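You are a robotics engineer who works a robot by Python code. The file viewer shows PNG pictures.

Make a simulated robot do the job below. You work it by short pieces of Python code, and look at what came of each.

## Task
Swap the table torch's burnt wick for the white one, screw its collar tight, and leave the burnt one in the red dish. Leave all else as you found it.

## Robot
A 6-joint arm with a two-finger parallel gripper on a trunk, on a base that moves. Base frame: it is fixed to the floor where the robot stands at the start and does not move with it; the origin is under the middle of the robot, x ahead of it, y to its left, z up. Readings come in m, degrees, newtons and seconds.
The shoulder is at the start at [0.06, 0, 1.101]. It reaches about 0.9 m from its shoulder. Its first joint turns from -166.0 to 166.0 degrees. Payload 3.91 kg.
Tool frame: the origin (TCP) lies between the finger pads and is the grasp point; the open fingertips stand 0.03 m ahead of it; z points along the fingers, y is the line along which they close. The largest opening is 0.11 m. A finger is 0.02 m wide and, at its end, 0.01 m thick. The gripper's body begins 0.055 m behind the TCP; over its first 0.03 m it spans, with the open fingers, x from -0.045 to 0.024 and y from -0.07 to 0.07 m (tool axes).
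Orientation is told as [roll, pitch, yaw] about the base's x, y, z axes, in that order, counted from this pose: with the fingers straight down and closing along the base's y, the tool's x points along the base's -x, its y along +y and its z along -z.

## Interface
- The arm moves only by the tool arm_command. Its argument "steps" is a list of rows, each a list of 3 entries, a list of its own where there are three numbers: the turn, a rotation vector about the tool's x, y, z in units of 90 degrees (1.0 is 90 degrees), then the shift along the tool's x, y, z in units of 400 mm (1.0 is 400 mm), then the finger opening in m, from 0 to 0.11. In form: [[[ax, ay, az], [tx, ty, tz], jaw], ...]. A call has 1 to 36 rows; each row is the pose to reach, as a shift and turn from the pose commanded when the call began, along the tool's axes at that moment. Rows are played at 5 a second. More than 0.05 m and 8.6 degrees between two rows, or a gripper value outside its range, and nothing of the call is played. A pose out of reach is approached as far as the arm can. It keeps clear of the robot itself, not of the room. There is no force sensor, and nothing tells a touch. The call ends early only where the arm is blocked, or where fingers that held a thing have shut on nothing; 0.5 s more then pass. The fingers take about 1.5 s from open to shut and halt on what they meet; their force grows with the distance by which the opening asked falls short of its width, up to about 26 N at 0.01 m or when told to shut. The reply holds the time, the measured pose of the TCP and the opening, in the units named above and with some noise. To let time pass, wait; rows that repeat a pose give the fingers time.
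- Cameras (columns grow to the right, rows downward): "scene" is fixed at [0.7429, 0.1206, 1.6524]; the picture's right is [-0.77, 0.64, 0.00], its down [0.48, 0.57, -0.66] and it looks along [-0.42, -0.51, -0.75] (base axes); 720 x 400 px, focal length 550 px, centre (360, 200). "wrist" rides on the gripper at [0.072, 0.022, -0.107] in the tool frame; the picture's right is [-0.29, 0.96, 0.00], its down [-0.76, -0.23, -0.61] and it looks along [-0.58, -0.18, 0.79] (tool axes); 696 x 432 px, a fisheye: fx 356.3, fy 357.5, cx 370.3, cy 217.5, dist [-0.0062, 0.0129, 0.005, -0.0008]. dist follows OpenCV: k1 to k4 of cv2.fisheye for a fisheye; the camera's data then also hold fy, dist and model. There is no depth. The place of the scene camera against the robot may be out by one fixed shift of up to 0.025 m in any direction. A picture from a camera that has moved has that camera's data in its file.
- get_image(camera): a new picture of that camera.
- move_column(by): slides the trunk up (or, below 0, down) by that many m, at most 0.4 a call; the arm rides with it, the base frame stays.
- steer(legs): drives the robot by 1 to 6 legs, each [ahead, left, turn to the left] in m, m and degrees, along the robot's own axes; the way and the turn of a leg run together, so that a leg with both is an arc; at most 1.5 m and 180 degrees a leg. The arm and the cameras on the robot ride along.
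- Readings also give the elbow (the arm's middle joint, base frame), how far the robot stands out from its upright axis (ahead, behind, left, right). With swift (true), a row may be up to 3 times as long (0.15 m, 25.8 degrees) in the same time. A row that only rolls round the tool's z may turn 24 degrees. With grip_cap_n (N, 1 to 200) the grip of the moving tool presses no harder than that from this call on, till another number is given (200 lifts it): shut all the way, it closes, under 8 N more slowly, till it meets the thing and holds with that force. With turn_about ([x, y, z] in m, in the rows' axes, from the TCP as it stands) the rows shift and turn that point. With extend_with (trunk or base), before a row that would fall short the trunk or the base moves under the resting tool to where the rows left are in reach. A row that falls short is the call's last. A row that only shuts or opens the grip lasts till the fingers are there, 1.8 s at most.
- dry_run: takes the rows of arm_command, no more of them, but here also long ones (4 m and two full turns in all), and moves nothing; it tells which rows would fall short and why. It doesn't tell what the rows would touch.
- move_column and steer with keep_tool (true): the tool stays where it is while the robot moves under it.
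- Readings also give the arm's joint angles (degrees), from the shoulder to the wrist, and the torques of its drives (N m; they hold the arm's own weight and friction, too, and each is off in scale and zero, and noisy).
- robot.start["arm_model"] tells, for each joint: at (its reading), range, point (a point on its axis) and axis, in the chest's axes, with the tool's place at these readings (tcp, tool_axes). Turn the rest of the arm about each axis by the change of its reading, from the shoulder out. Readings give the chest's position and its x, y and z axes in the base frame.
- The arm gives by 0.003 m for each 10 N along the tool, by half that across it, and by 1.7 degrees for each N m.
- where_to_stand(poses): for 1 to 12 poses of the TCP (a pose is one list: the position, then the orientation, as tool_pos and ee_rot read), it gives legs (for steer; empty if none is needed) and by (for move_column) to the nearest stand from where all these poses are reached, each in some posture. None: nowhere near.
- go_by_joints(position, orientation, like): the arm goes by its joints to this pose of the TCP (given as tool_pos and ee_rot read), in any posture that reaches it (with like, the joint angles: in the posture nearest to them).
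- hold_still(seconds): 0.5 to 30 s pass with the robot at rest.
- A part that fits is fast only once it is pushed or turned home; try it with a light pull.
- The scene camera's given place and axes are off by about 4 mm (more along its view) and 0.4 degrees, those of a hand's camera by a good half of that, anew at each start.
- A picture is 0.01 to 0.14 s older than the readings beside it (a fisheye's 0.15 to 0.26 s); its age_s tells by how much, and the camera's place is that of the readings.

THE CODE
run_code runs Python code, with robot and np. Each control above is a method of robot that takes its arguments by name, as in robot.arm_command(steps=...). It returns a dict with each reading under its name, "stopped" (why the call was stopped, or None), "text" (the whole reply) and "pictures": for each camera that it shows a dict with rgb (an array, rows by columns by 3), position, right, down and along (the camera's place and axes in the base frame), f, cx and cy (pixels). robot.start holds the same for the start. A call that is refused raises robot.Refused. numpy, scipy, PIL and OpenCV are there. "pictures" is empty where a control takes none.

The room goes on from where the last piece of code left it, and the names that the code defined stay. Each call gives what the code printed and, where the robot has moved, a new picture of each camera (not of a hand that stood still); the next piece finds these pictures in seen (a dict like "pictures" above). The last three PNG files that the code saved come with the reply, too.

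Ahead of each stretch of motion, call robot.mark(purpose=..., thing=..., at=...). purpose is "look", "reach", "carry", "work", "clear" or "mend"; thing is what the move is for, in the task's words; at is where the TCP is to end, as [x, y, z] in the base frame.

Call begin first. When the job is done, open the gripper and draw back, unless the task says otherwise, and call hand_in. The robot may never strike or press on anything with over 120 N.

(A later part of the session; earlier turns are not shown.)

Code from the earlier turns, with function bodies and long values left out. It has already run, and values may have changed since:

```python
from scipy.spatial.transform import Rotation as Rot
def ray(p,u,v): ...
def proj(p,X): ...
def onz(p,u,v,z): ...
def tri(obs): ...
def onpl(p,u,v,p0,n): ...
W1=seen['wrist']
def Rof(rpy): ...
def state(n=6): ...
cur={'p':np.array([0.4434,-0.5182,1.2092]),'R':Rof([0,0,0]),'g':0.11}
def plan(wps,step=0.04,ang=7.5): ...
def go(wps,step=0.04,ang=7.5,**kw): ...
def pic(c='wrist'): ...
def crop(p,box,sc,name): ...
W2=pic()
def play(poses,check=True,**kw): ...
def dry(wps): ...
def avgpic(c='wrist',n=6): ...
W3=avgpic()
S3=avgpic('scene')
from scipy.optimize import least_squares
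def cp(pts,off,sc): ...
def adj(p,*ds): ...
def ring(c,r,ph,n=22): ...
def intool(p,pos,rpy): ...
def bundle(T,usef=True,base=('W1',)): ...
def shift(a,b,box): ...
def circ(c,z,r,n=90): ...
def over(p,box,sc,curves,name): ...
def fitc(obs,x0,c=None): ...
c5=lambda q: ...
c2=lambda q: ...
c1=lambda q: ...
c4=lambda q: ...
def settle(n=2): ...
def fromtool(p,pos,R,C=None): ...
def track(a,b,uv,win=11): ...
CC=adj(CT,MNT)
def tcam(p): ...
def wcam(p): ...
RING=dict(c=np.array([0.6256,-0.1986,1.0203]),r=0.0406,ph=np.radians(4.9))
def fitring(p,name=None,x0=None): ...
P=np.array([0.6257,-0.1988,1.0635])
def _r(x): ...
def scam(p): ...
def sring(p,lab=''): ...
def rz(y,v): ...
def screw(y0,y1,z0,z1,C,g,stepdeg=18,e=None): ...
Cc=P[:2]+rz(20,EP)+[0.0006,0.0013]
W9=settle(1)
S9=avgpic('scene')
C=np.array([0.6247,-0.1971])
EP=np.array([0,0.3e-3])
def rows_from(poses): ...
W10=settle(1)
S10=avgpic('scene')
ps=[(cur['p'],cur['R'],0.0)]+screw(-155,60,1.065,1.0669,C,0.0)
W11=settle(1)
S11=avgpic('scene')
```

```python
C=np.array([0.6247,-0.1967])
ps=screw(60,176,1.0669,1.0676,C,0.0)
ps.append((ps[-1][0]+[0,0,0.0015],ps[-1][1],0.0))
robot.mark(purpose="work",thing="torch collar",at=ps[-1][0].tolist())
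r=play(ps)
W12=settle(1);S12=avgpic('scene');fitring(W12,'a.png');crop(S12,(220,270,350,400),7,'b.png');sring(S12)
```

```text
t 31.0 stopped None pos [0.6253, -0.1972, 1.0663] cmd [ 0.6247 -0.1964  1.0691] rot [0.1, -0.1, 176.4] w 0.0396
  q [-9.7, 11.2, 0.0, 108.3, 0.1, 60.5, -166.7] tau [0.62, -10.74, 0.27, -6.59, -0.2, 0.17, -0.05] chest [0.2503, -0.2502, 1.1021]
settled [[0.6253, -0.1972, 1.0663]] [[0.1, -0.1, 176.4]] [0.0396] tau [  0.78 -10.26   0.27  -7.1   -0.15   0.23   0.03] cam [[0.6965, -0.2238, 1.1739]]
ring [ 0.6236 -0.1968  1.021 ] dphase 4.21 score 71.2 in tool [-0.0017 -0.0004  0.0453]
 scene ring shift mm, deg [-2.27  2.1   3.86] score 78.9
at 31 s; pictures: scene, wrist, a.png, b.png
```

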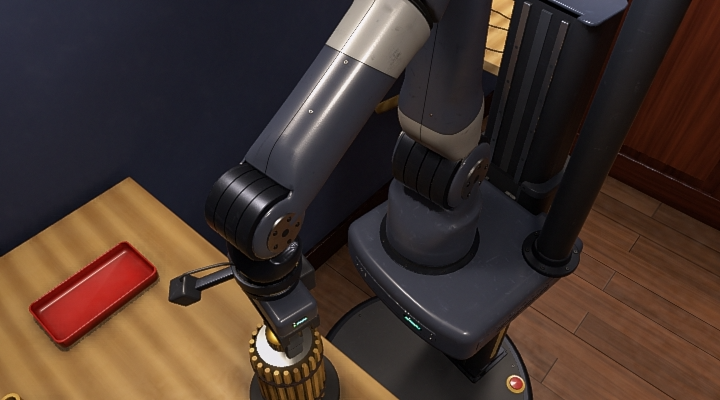

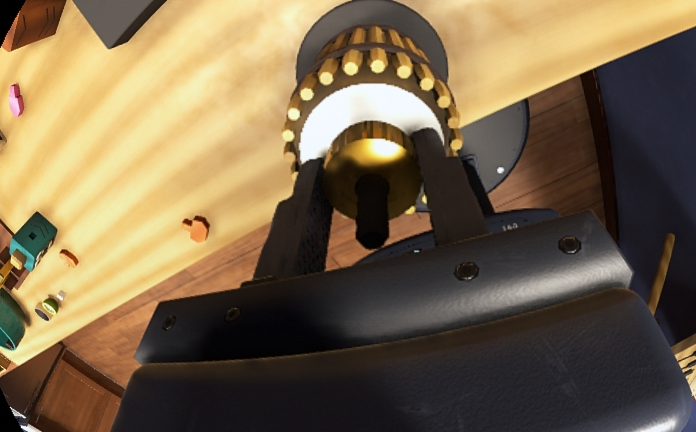

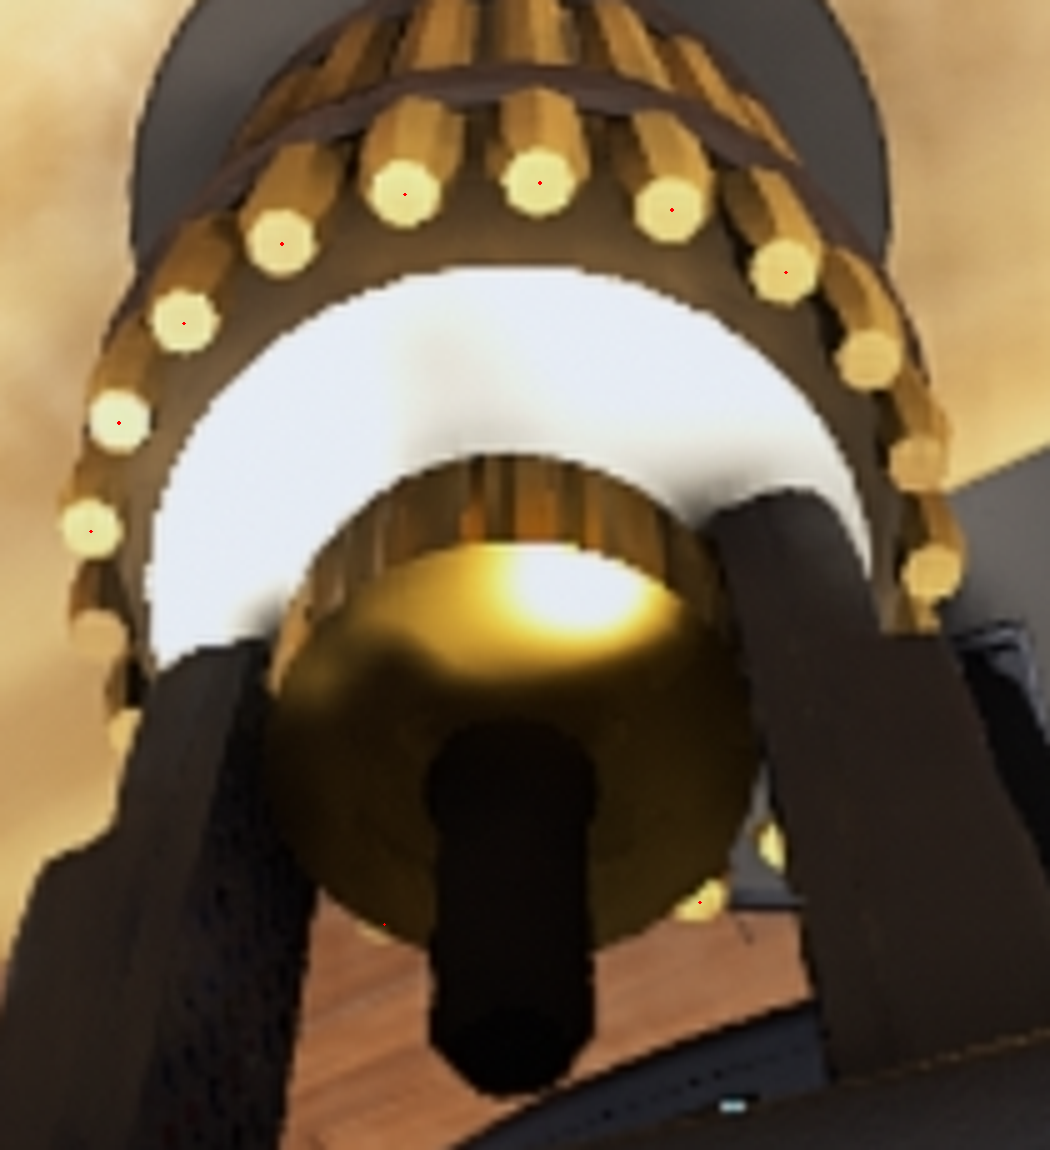

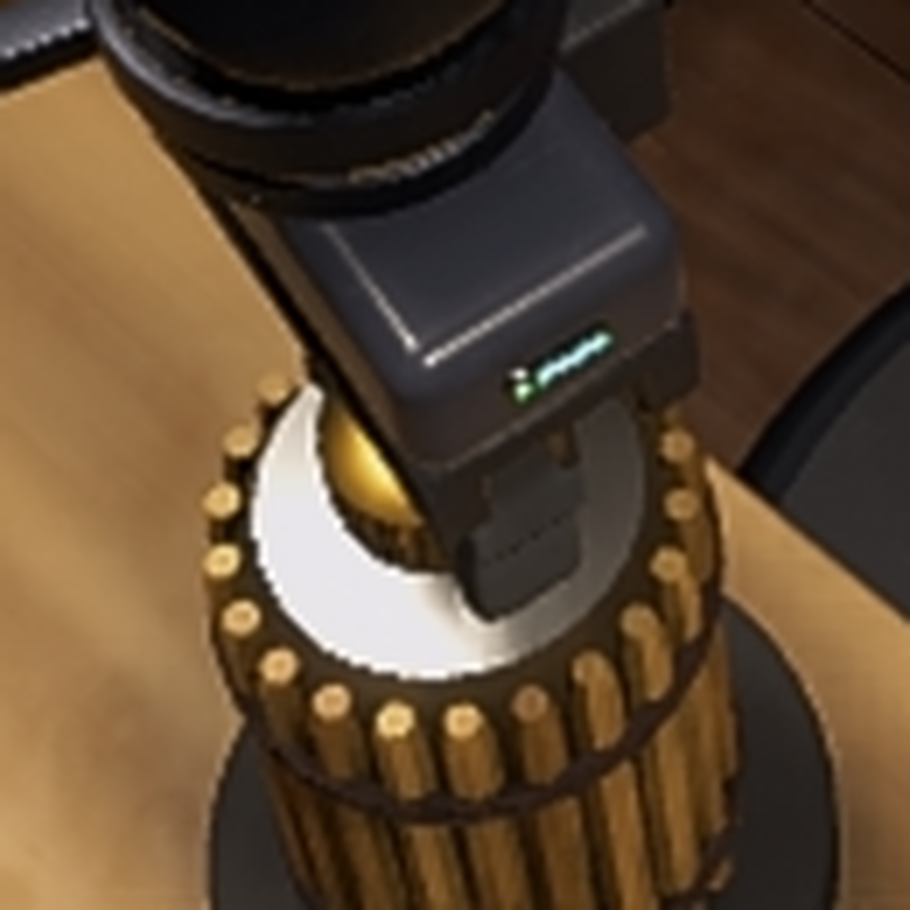

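```python
C=np.array([0.6247,-0.1966])
ps=[(cur['p'],cur['R'],0.052)]+screw(176,-155,1.0691,1.0668,C,0.052,stepdeg=23)
robot.mark(purpose="reach",thing="torch collar",at=ps[-1][0].tolist())
r=play(ps)
W13=settle(1);fitring(W13)
ps=[(cur['p'],cur['R'],0.0)]+screw(-155,10,1.0668,1.0682,C,0.0)
ps.append((ps[-1][0]+[0,0,0.0017],ps[-1][1],0.0))
robot.mark(purpose="work",thing="torch collar",at=ps[-1][0].tolist())
r=play(ps)
W14=settle(1);S14=avgpic('scene');fitring(W14,'a.png');crop(S14,(220,270,350,400),7,'b.png');sring(S14)
```

```text
t 35.4 stopped None pos [0.6234, -0.1967, 1.0666] cmd [ 0.6246 -0.1963  1.0668] rot [-0.1, -0.1, -154.9] w 0.0515
  q [-9.8, 11.3, 0.0, 108.4, 0.1, 60.4, 164.7] tau [0.25, -8.57, 0.26, -6.04, -0.1, -0.01, -0.03] chest [0.25, -0.2503, 1.1022]
settled [[0.6234, -0.1966, 1.0666]] [[-0.1, -0.1, -154.6]] [0.0515] tau [ 0.54 -8.82  0.26 -5.93 -0.05  0.02 -0.04] cam [[0.6995, -0.1857, 1.1729]]
ring [ 0.622  -0.1973  1.022 ] dphase 4.36 score 65.6 in tool [-0.0015  0.0002  0.0446]
t 38.7 stopped None pos [0.6237, -0.1975, 1.0673] cmd [ 0.6248 -0.1969  1.0699] rot [0.0, 0.0, 10.1] w 0.0402
  q [-9.8, 11.2, 0.0, 108.3, 0.0, 60.5, -0.4] tau [0.41, -11.76, 0.24, -7.48, -0.26, 0.41, 0.03] chest [0.2504, -0.2501, 1.102]
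settled [[0.6237, -0.1975, 1.0673]] [[0.0, 0.0, 10.0]] [0.0402] tau [  0.84 -11.11   0.25  -7.84  -0.19   0.24   0.08] cam [[0.5513, -0.1873, 1.1746]]
ring [ 0.6251 -0.1976  1.0214] dphase 4.21 score 67.7 in tool [-0.0013 -0.0004  0.0459]
 scene ring shift mm, deg [-2.15  2.08  3.94] score 75.3
at 39 s; pictures: scene, wrist, a.png, b.png
```

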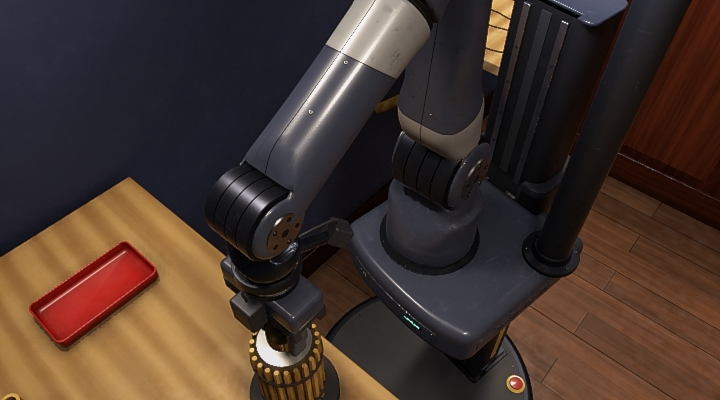

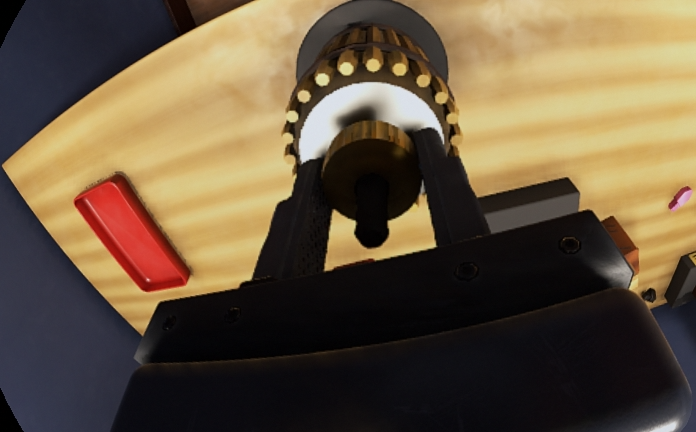

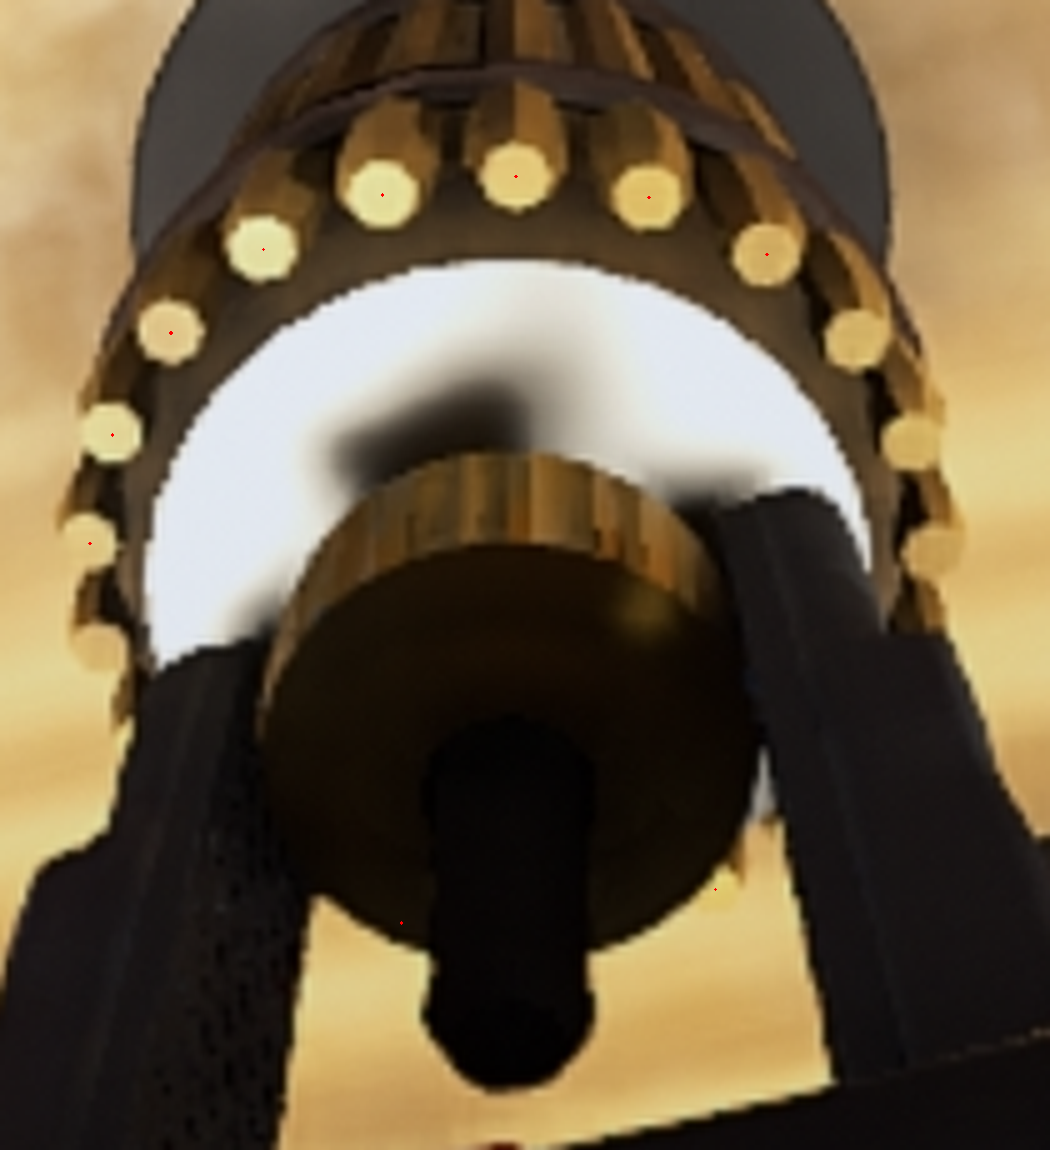

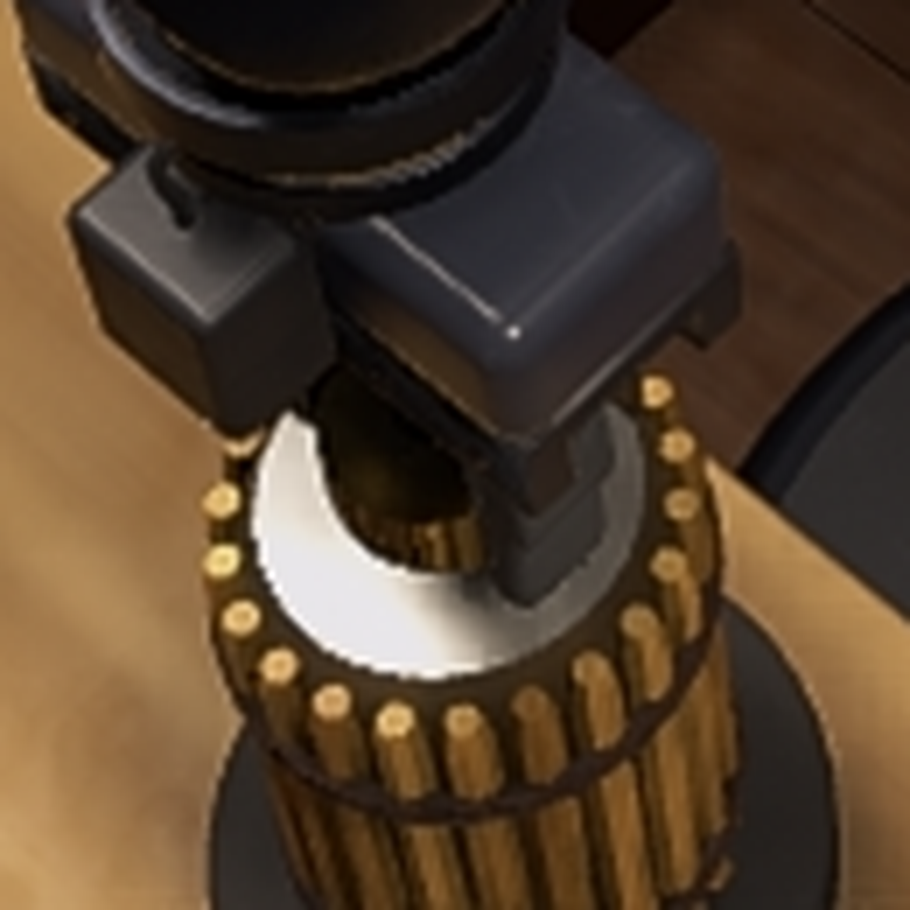

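```python
ps=screw(10,176,1.0696,1.0701,C,0.0)
robot.mark(purpose="work",thing="torch collar",at=ps[-1][0].tolist())
r=play(ps)
W15=settle(1);S15=avgpic('scene');fitring(W15,'a.png');crop(S15,(220,270,350,400),7,'b.png');sring(S15)
```

```text
t 41.7 stopped None pos [0.6242, -0.1965, 1.0689] cmd [ 0.6247 -0.1963  1.0701] rot [0.1, -0.2, 176.4] w 0.0402
  q [-9.9, 11.2, 0.0, 108.2, 0.0, 60.7, -166.5] tau [-0.1, -10.63, 0.36, -8.66, 0.22, -0.37, -0.07] chest [0.2501, -0.2505, 1.1022]
settled [[0.6242, -0.1965, 1.0689]] [[0.1, -0.2, 176.4]] [0.0402] tau [ -0.03 -10.95   0.27  -8.54   0.23  -0.46  -0.03] cam [[0.696, -0.2244, 1.1758]]
ring [ 0.6228 -0.1961  1.0222] dphase 4.55 score 64.1 in tool [-0.0013 -0.0004  0.0467]
 scene ring shift mm, deg [-1.8   2.09  4.19] score 77.6
at 42 s; pictures: scene, wrist, a.png, b.png
```

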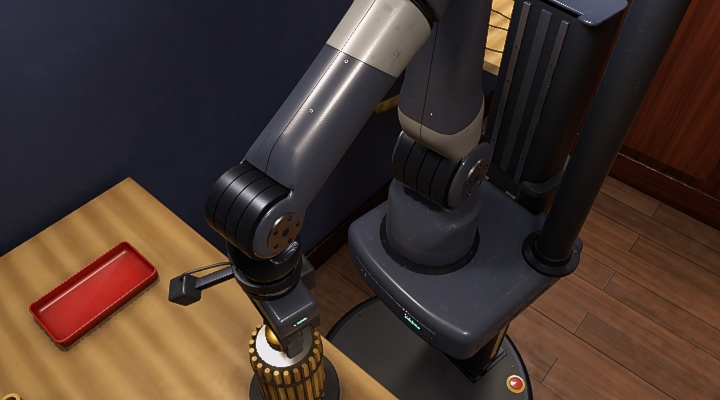

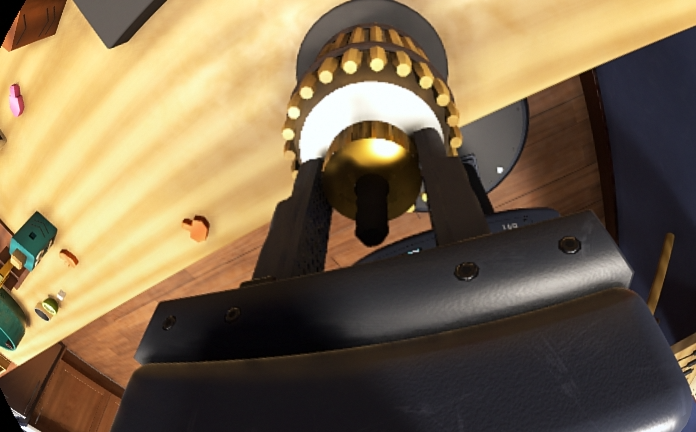

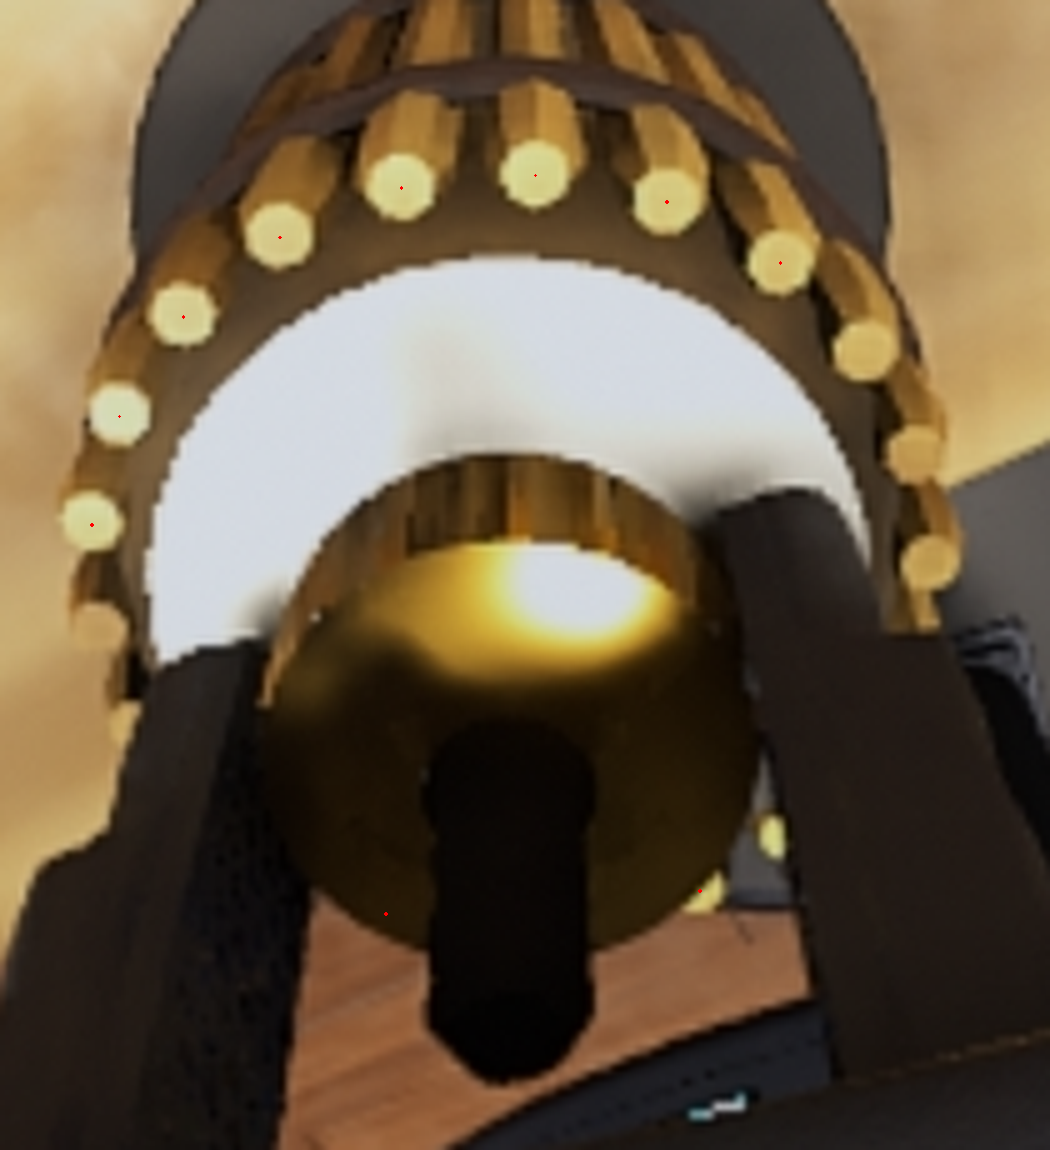

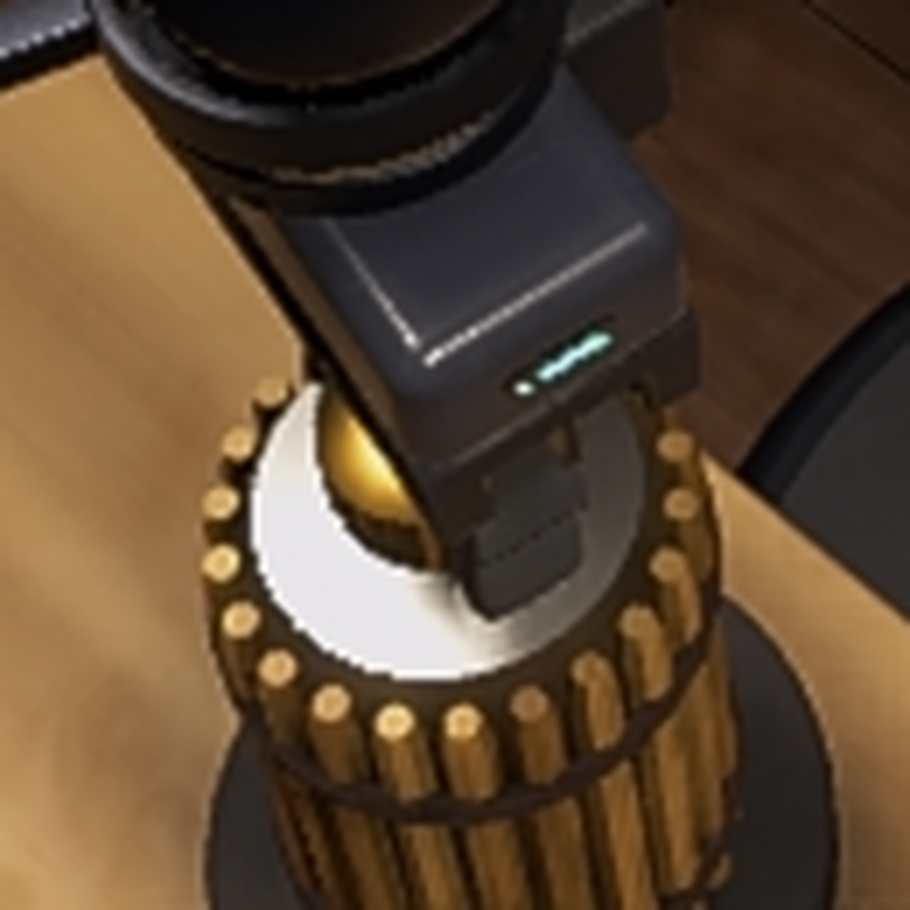

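```python
C=np.array([0.6249,-0.1967])
ps=[(cur['p'],cur['R'],0.052)]+screw(176,-155,1.0701,1.0686,C,0.052,stepdeg=23)
robot.mark(purpose="reach",thing="torch collar",at=ps[-1][0].tolist())
r=play(ps)
W16=settle(1);fitring(W16)
ps=[(cur['p'],cur['R'],0.0)]+screw(-155,0,1.0686,1.0708,C,0.0)
robot.mark(purpose="work",thing="torch collar",at=ps[-1][0].tolist())
r=play(ps)
W17=settle(1);S17=avgpic('scene');fitring(W17,'a.png');crop(S17,(220,270,350,400),7,'b.png');sring(S17);crop(W16,(270,30,480,260),5,'c.png')
```

```text
t 46.1 stopped None pos [0.6249, -0.1961, 1.0697] cmd [ 0.6248 -0.1964  1.0686] rot [0.0, 0.0, -155.0] w 0.0521
  q [-9.8, 11.0, 0.0, 108.2, 0.1, 60.8, 164.7] tau [0.83, -9.17, 0.35, -5.78, -0.11, -0.01, -0.05] chest [0.25, -0.2503, 1.1022]
settled [[0.6249, -0.1962, 1.0697]] [[0.0, 0.1, -154.7]] [0.0521] tau [ 0.4  -8.68  0.32 -5.94 -0.04  0.03 -0.04] cam [[0.6985, -0.1858, 1.1762]]
ring [ 0.6239 -0.197   1.0228] dphase 4.63 score 65.0 in tool [-0.0013  0.0003  0.0469]
t 49.3 stopped None pos [0.6247, -0.1967, 1.0706] cmd [ 0.6249 -0.197   1.0708] rot [0.0, 0.0, 0.2] w 0.0399
  q [-9.8, 10.9, 0.0, 108.0, 0.0, 61.1, 9.7] tau [0.03, -8.48, 0.28, -6.09, -0.04, -0.14, 0.04] chest [0.25, -0.2503, 1.1022]
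settled [[0.6247, -0.1967, 1.0705]] [[0.0, 0.0, 0.1]] [0.0399] tau [ 0.42 -8.89  0.38 -6.33  0.06 -0.04  0.03] cam [[0.5548, -0.176, 1.1779]]
ring [ 0.6266 -0.1977  1.0201] dphase 4.67 score 57.0 in tool [-0.0019 -0.001   0.0504]
 scene ring shift mm, deg [-2.1   1.87  4.21] score 72.1
at 50 s; pictures: scene, wrist, a.png, b.png, c.png
```

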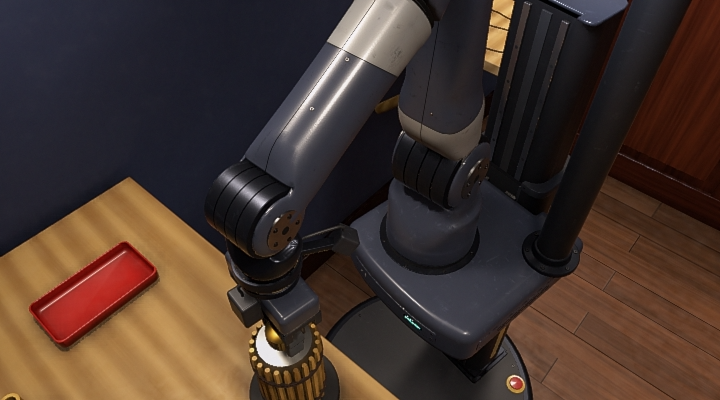

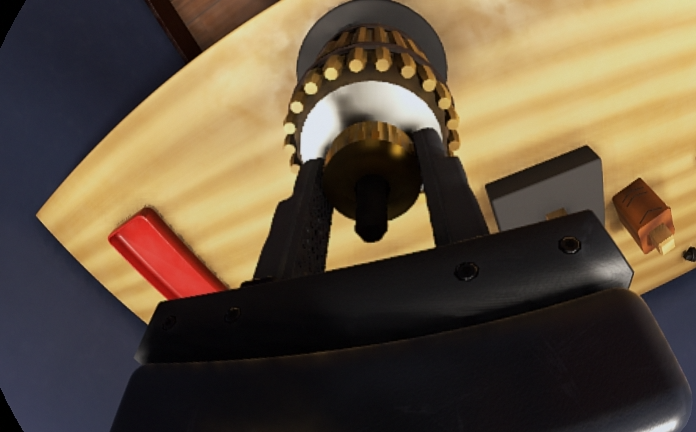

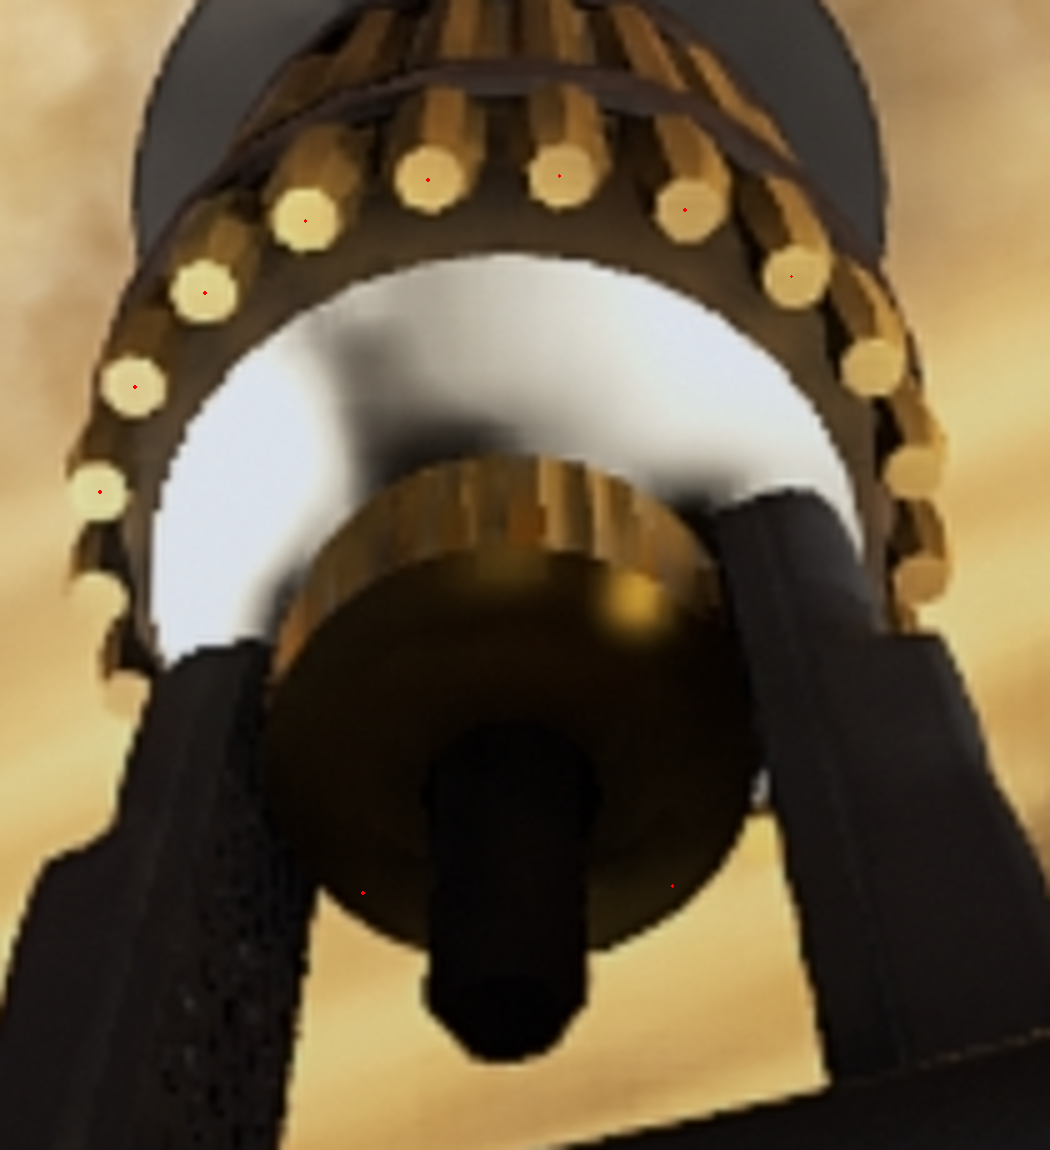

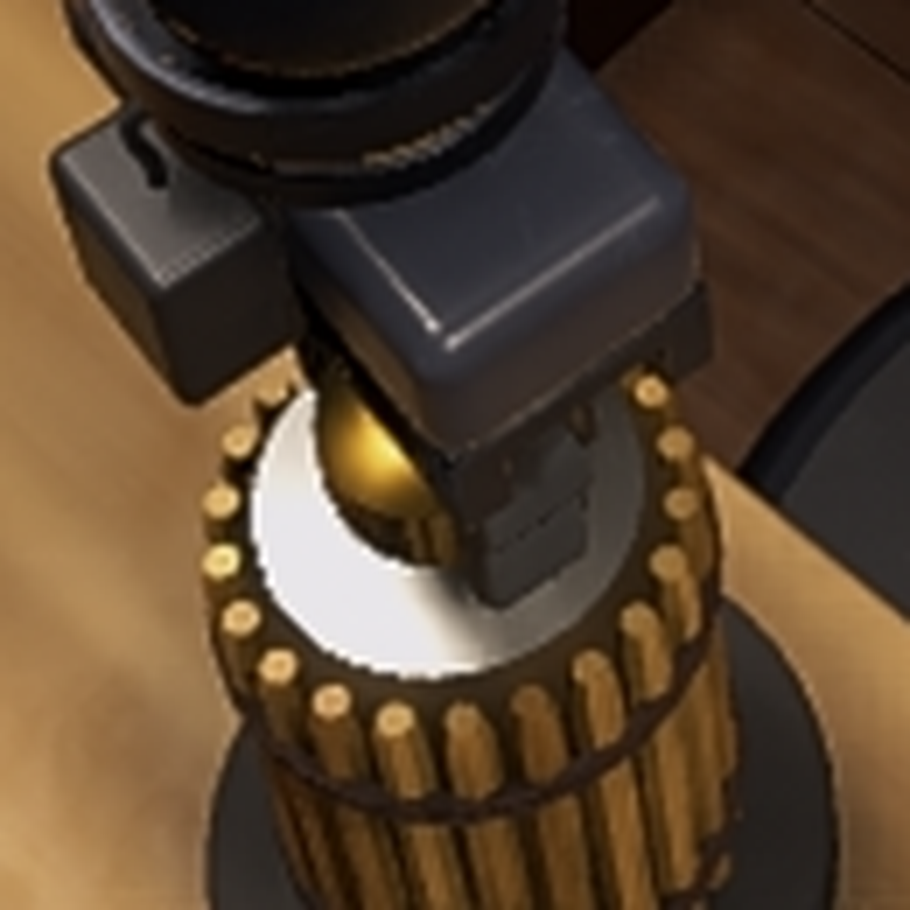

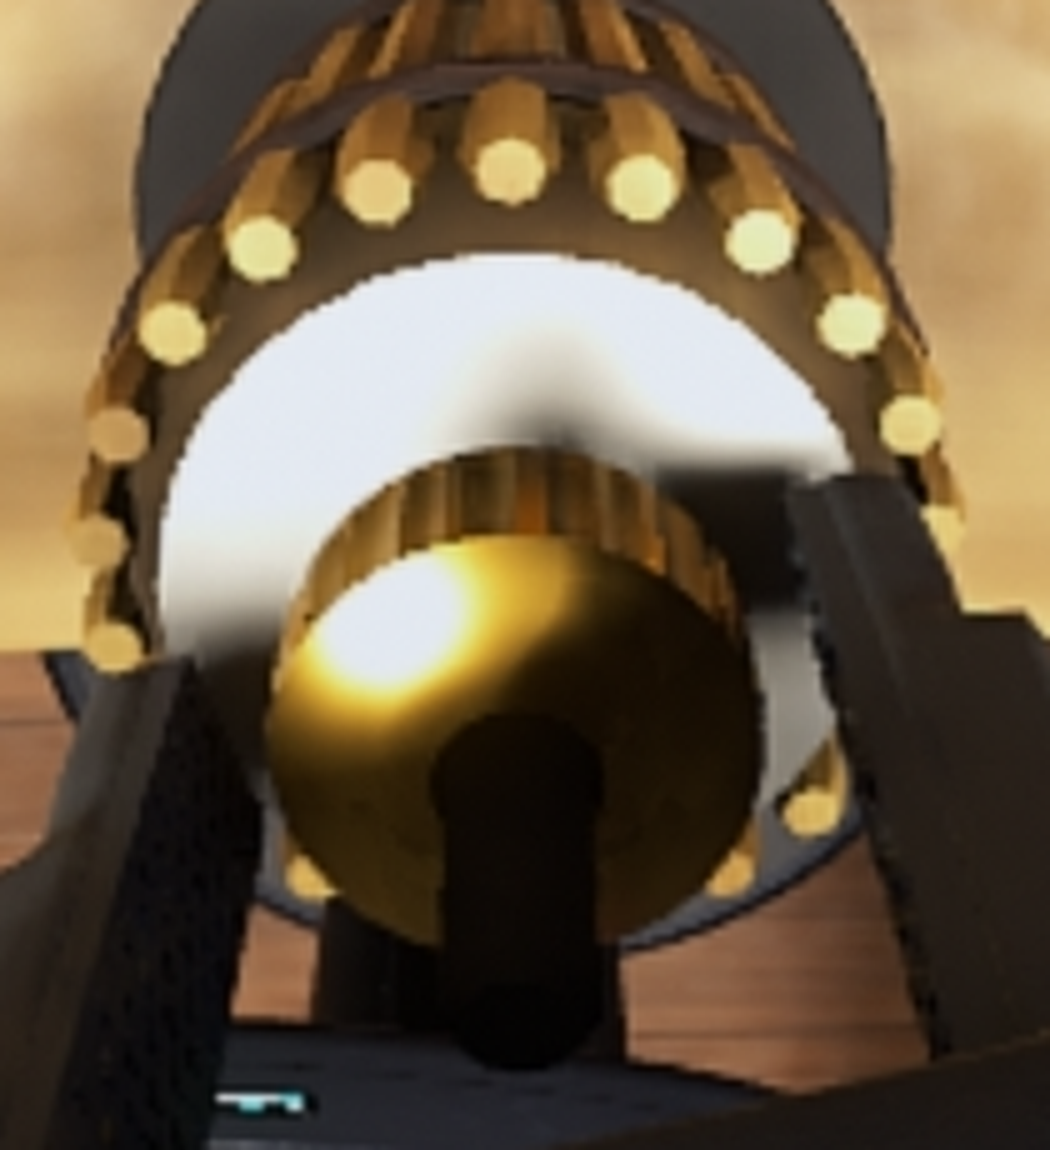

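```python
P17=cur['p'].copy()
robot.mark(purpose="carry",thing="torch collar",at=[0.625,-0.1973,1.138])
r=go([([0.625,-0.1973,1.082],None,None)],step=0.004)
Sx=avgpic('scene');x=sring(Sx)
if np.hypot(x[0]+2.1,x[1]-1.9)<1.5:
    r=go([([0.625,-0.1973,1.138],None,None)],step=0.012)
W18=settle(1);S18=avgpic('scene');fitring(W18,'a.png');crop(S18,(220,270,350,400),7,'b.png');sring(S18)
```

```text
t 50.7 stopped None pos [0.6247, -0.1966, 1.0821] cmd [ 0.625  -0.1973  1.082 ] rot [0.1, 0.0, 0.1] w 0.0399
  q [-9.7, 9.7, 0.0, 106.9, 0.0, 63.3, 9.8] tau [0.21, -8.11, 0.36, -6.46, -0.07, 0.11, 0.02] chest [0.25, -0.2503, 1.1022]
 scene ring shift mm, deg [-2.09  1.87  4.2 ] score 77.9
t 52.2 stopped None pos [0.6248, -0.1963, 1.1386] cmd [ 0.625  -0.1973  1.138 ] rot [0.1, 0.0, 0.1] w 0.0399
  q [-9.7, 5.5, 0.0, 100.9, 0.0, 73.5, 9.7] tau [0.06, -7.45, 0.24, -7.28, -0.03, 0.12, 0.04] chest [0.25, -0.2503, 1.1022]
settled [[0.6251, -0.1961, 1.139]] [[0.1, 0.0, 0.1]] [0.0399] tau [ 0.56 -7.77  0.29 -6.86  0.    0.04  0.  ] cam [[0.5547, -0.1761, 1.2457]]
ring [ 0.6264 -0.1967  1.0199] dphase 4.48 score 39.4 in tool [-0.0013 -0.0008  0.1191]
 scene ring shift mm, deg [-2.07  1.88  4.23] score 85.8
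at 53 s; pictures: scene, wrist, a.png, b.png
```

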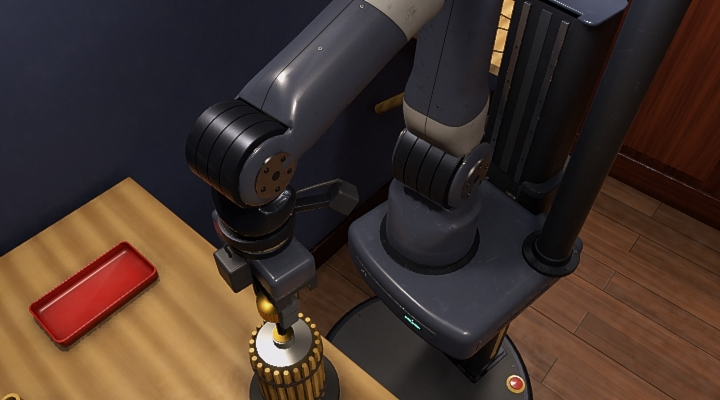

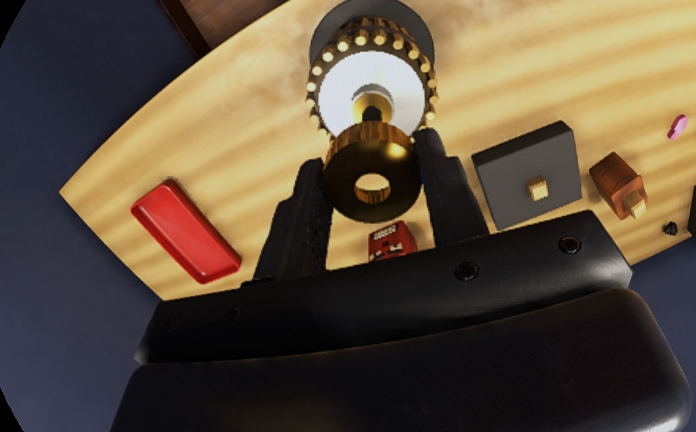

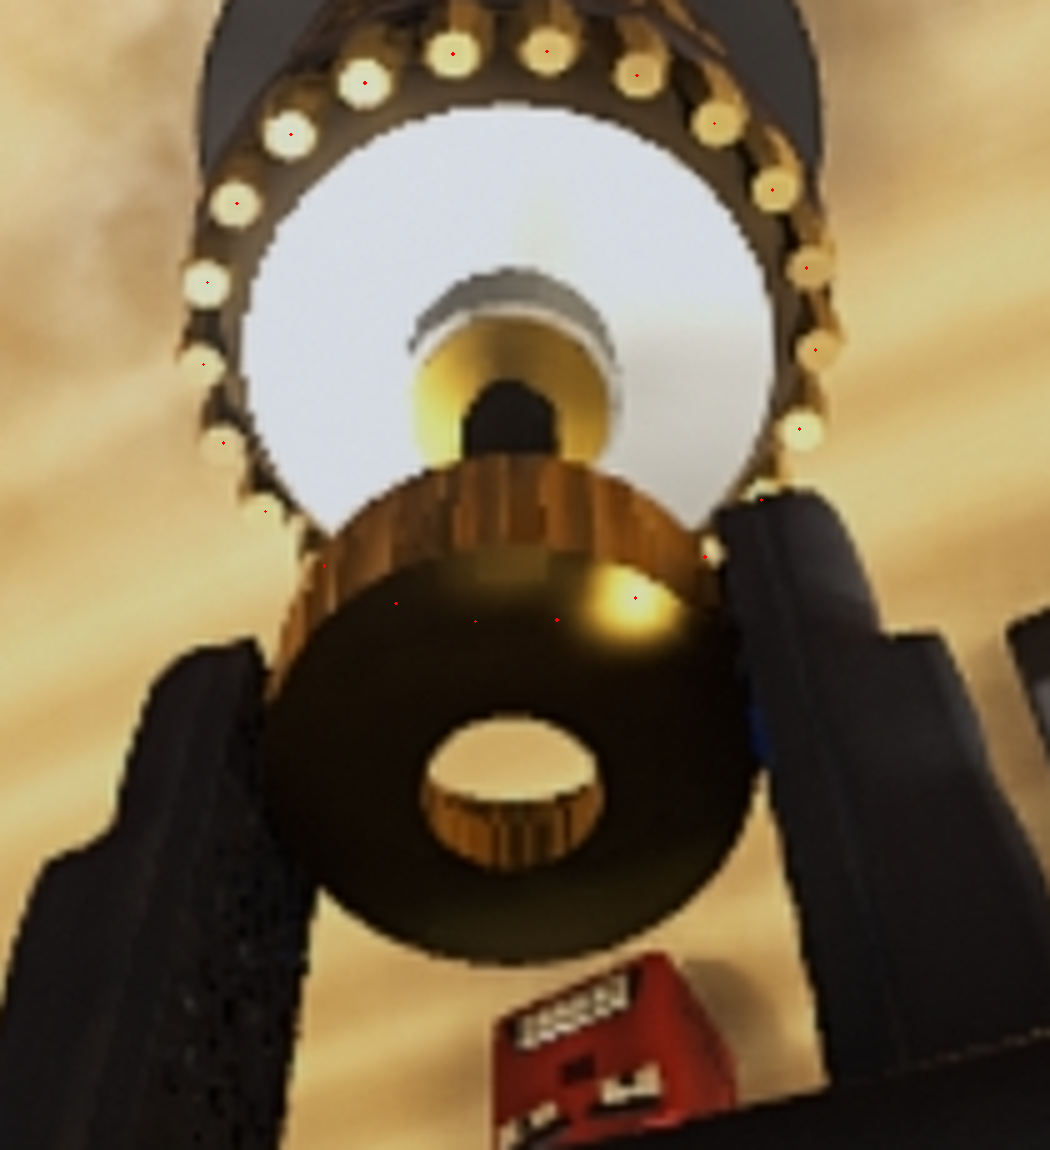

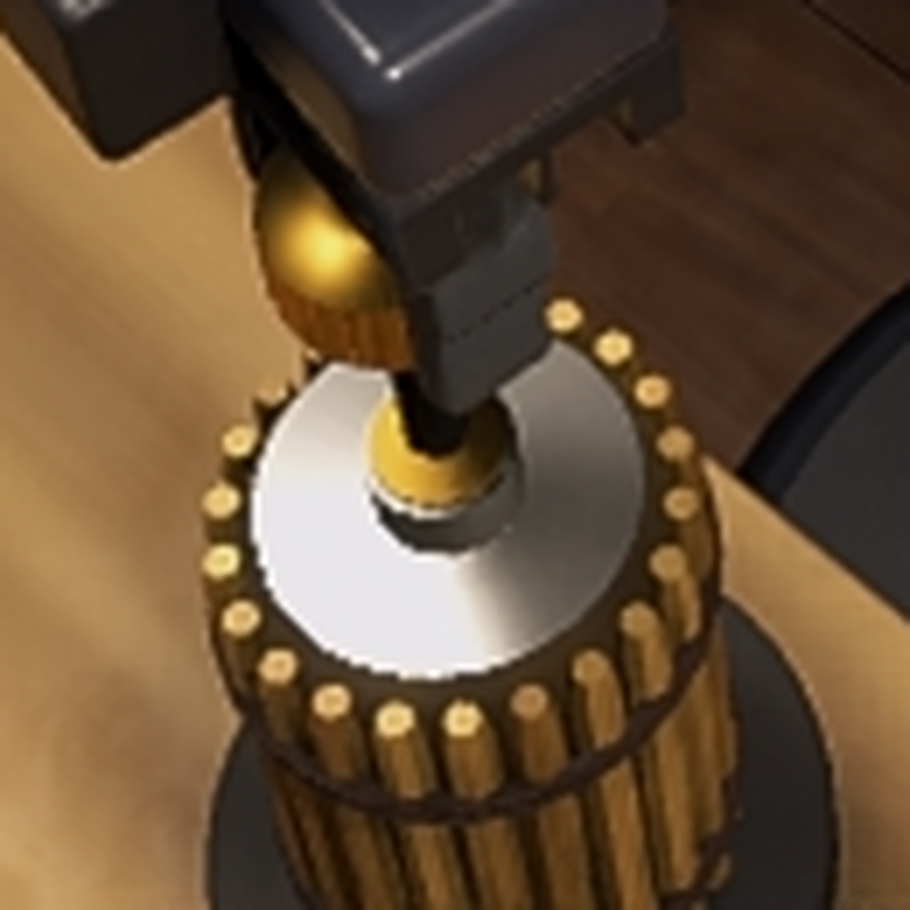

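```python
V2=fromtool(W2,[0.5111,-0.393,1.21],Rof([-0.2,-7.4,-0.1]),CC);V3=fromtool(W3,[0.669,-0.3203,1.2098],Rof([0,-15.8,-0.1]),CC);V1=fromtool(W1,[0.4434,-0.5182,1.2092],Rof([0,-0.1,0]),CC)
print('corner',tri([(wcam(W18),59,191.5),(wcam(W17),36,215),(V2,171,163),(V3,69.5,86),(scam(S3),130,177)]))
print('dish c1',tri([(wcam(W18),131,208),(V2,273,175),(V3,162.5,81.5),(scam(S3),126,241)]))
c18=lambda q:cp(q,(270,30),5)
tc=tcam(W18)
def fitc2(p,uv,r,z0):
    def res(x): return np.array([np.hypot(*(onz(p,u,v,x[2])[:2]-x[:2]))-r for u,v in uv])*1000
    f=least_squares(res,[0,0,z0],x_scale=1e-3);return f.x,f.fun.std().round(2)
print('collar top edge',fitc2(tc,c18([(512,547),(512,966),(266,760),(758,760),(350,915),(680,910),(380,583)]),.02,.016))
for z in(.032,.033,.034,.035,.036):print(z,onz(tc,*c18([(512,455)])[0],z),np.hypot(*(onz(tc,*c18([(512,455)])[0],z)[:2]-[-.0014,-.0004])))
for z in(.011,.012,.013,.014):
    X=np.array([onz(tc,u,v,z) for u,v in c18([(512,714),(512,871),(420,793),(605,793)])]);print('hole',z,X[:2].mean(0),X[2:].mean(0),np.linalg.norm(X[0]-X[1]),np.linalg.norm(X[2]-X[3]))
w=wcam(W18);s_=scam(S18);cs=lambda q:cp(q,(220,270),7)
A=np.array([0.6264,-0.1967])
over(w,(320,60,430,140),9,[circ(A,1.031,.0135),circ(A,1.043,.0135),circ(A,1.045,.012),circ(A,1.047,.0055)],'a.png')
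A2=RING['c'][:2]+[-.00207,.00188]
over(s_,(260,310,315,365),16,[circ(A2,1.031,.0135),circ(A2,1.043,.0135),circ(A2,1.045,.012),circ(A2,1.047,.0055)],'b.png')
crop(W11,(0,135,135,265),7,'c.png')
print('white wick top',tri([(V3,358,227.5),(wcam(W11),10,249)]),'flange',tri([(V3,357,205.3),(wcam(W11),31,225)]),'tube',tri([(V3,368.2,184.7),(wcam(W11),52.5,219.5)]))
```

```text
corner (array([ 0.6259, -0.7661,  0.8587]), [array([-1.3, -0.2]), array([-1.1, -0.2]), array([0.1, 0.7]), array([ 1.1, -2.1]), array([-1.6,  0.9])])
dish c1 (array([ 0.6989, -0.5975,  0.8807]), [array([-2. , -0.4]), array([-0.4,  1.3]), array([ 1.2, -1.3]), array([-0.3,  1.2])])
collar top edge (array([-0.0025, -0.0007,  0.0161]), np.float64(0.08))
0.032 [0.0178 0.0054 0.032 ] 0.020059043061108776
0.033 [0.0174 0.0053 0.033 ] 0.019657645585564834
0.034 [0.017  0.0052 0.034 ] 0.019256248111446835
0.035 [0.0167 0.005  0.035 ] 0.018854850638845837
0.036 [0.0163 0.0049 0.036 ] 0.018453453167860845
hole 0.011 [-0.0014 -0.0004  0.011 ] [-0.0013 -0.0003  0.011 ] 0.0146150835179868 0.014519191389080829
hole 0.012 [-0.002  -0.0006  0.012 ] [-0.0019 -0.0005  0.012 ] 0.01473929296973435 0.014642585880808233
hole 0.013 [-0.0027 -0.0007  0.013 ] [-0.0025 -0.0006  0.013 ] 0.01486350242148189 0.014765980372535636
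hole 0.014 [-0.0033 -0.0009  0.014 ] [-0.0031 -0.0008  0.014 ] 0.014987711873229455 0.014889374864263038
white wick top (array([ 0.9633, -0.4073,  0.9995]), [array([1.8, 0.6]), array([-1. , -2.2])]) flange (array([ 0.9633, -0.4071,  0.959 ]), [array([1.3, 0.5]), array([-0.7, -1.7])]) tube (array([ 0.9325, -0.3802,  0.9533]), [array([1.4, 0.5]), array([-0.7, -1.7])])
at 53 s; pictures: a.png, b.png, c.png
```

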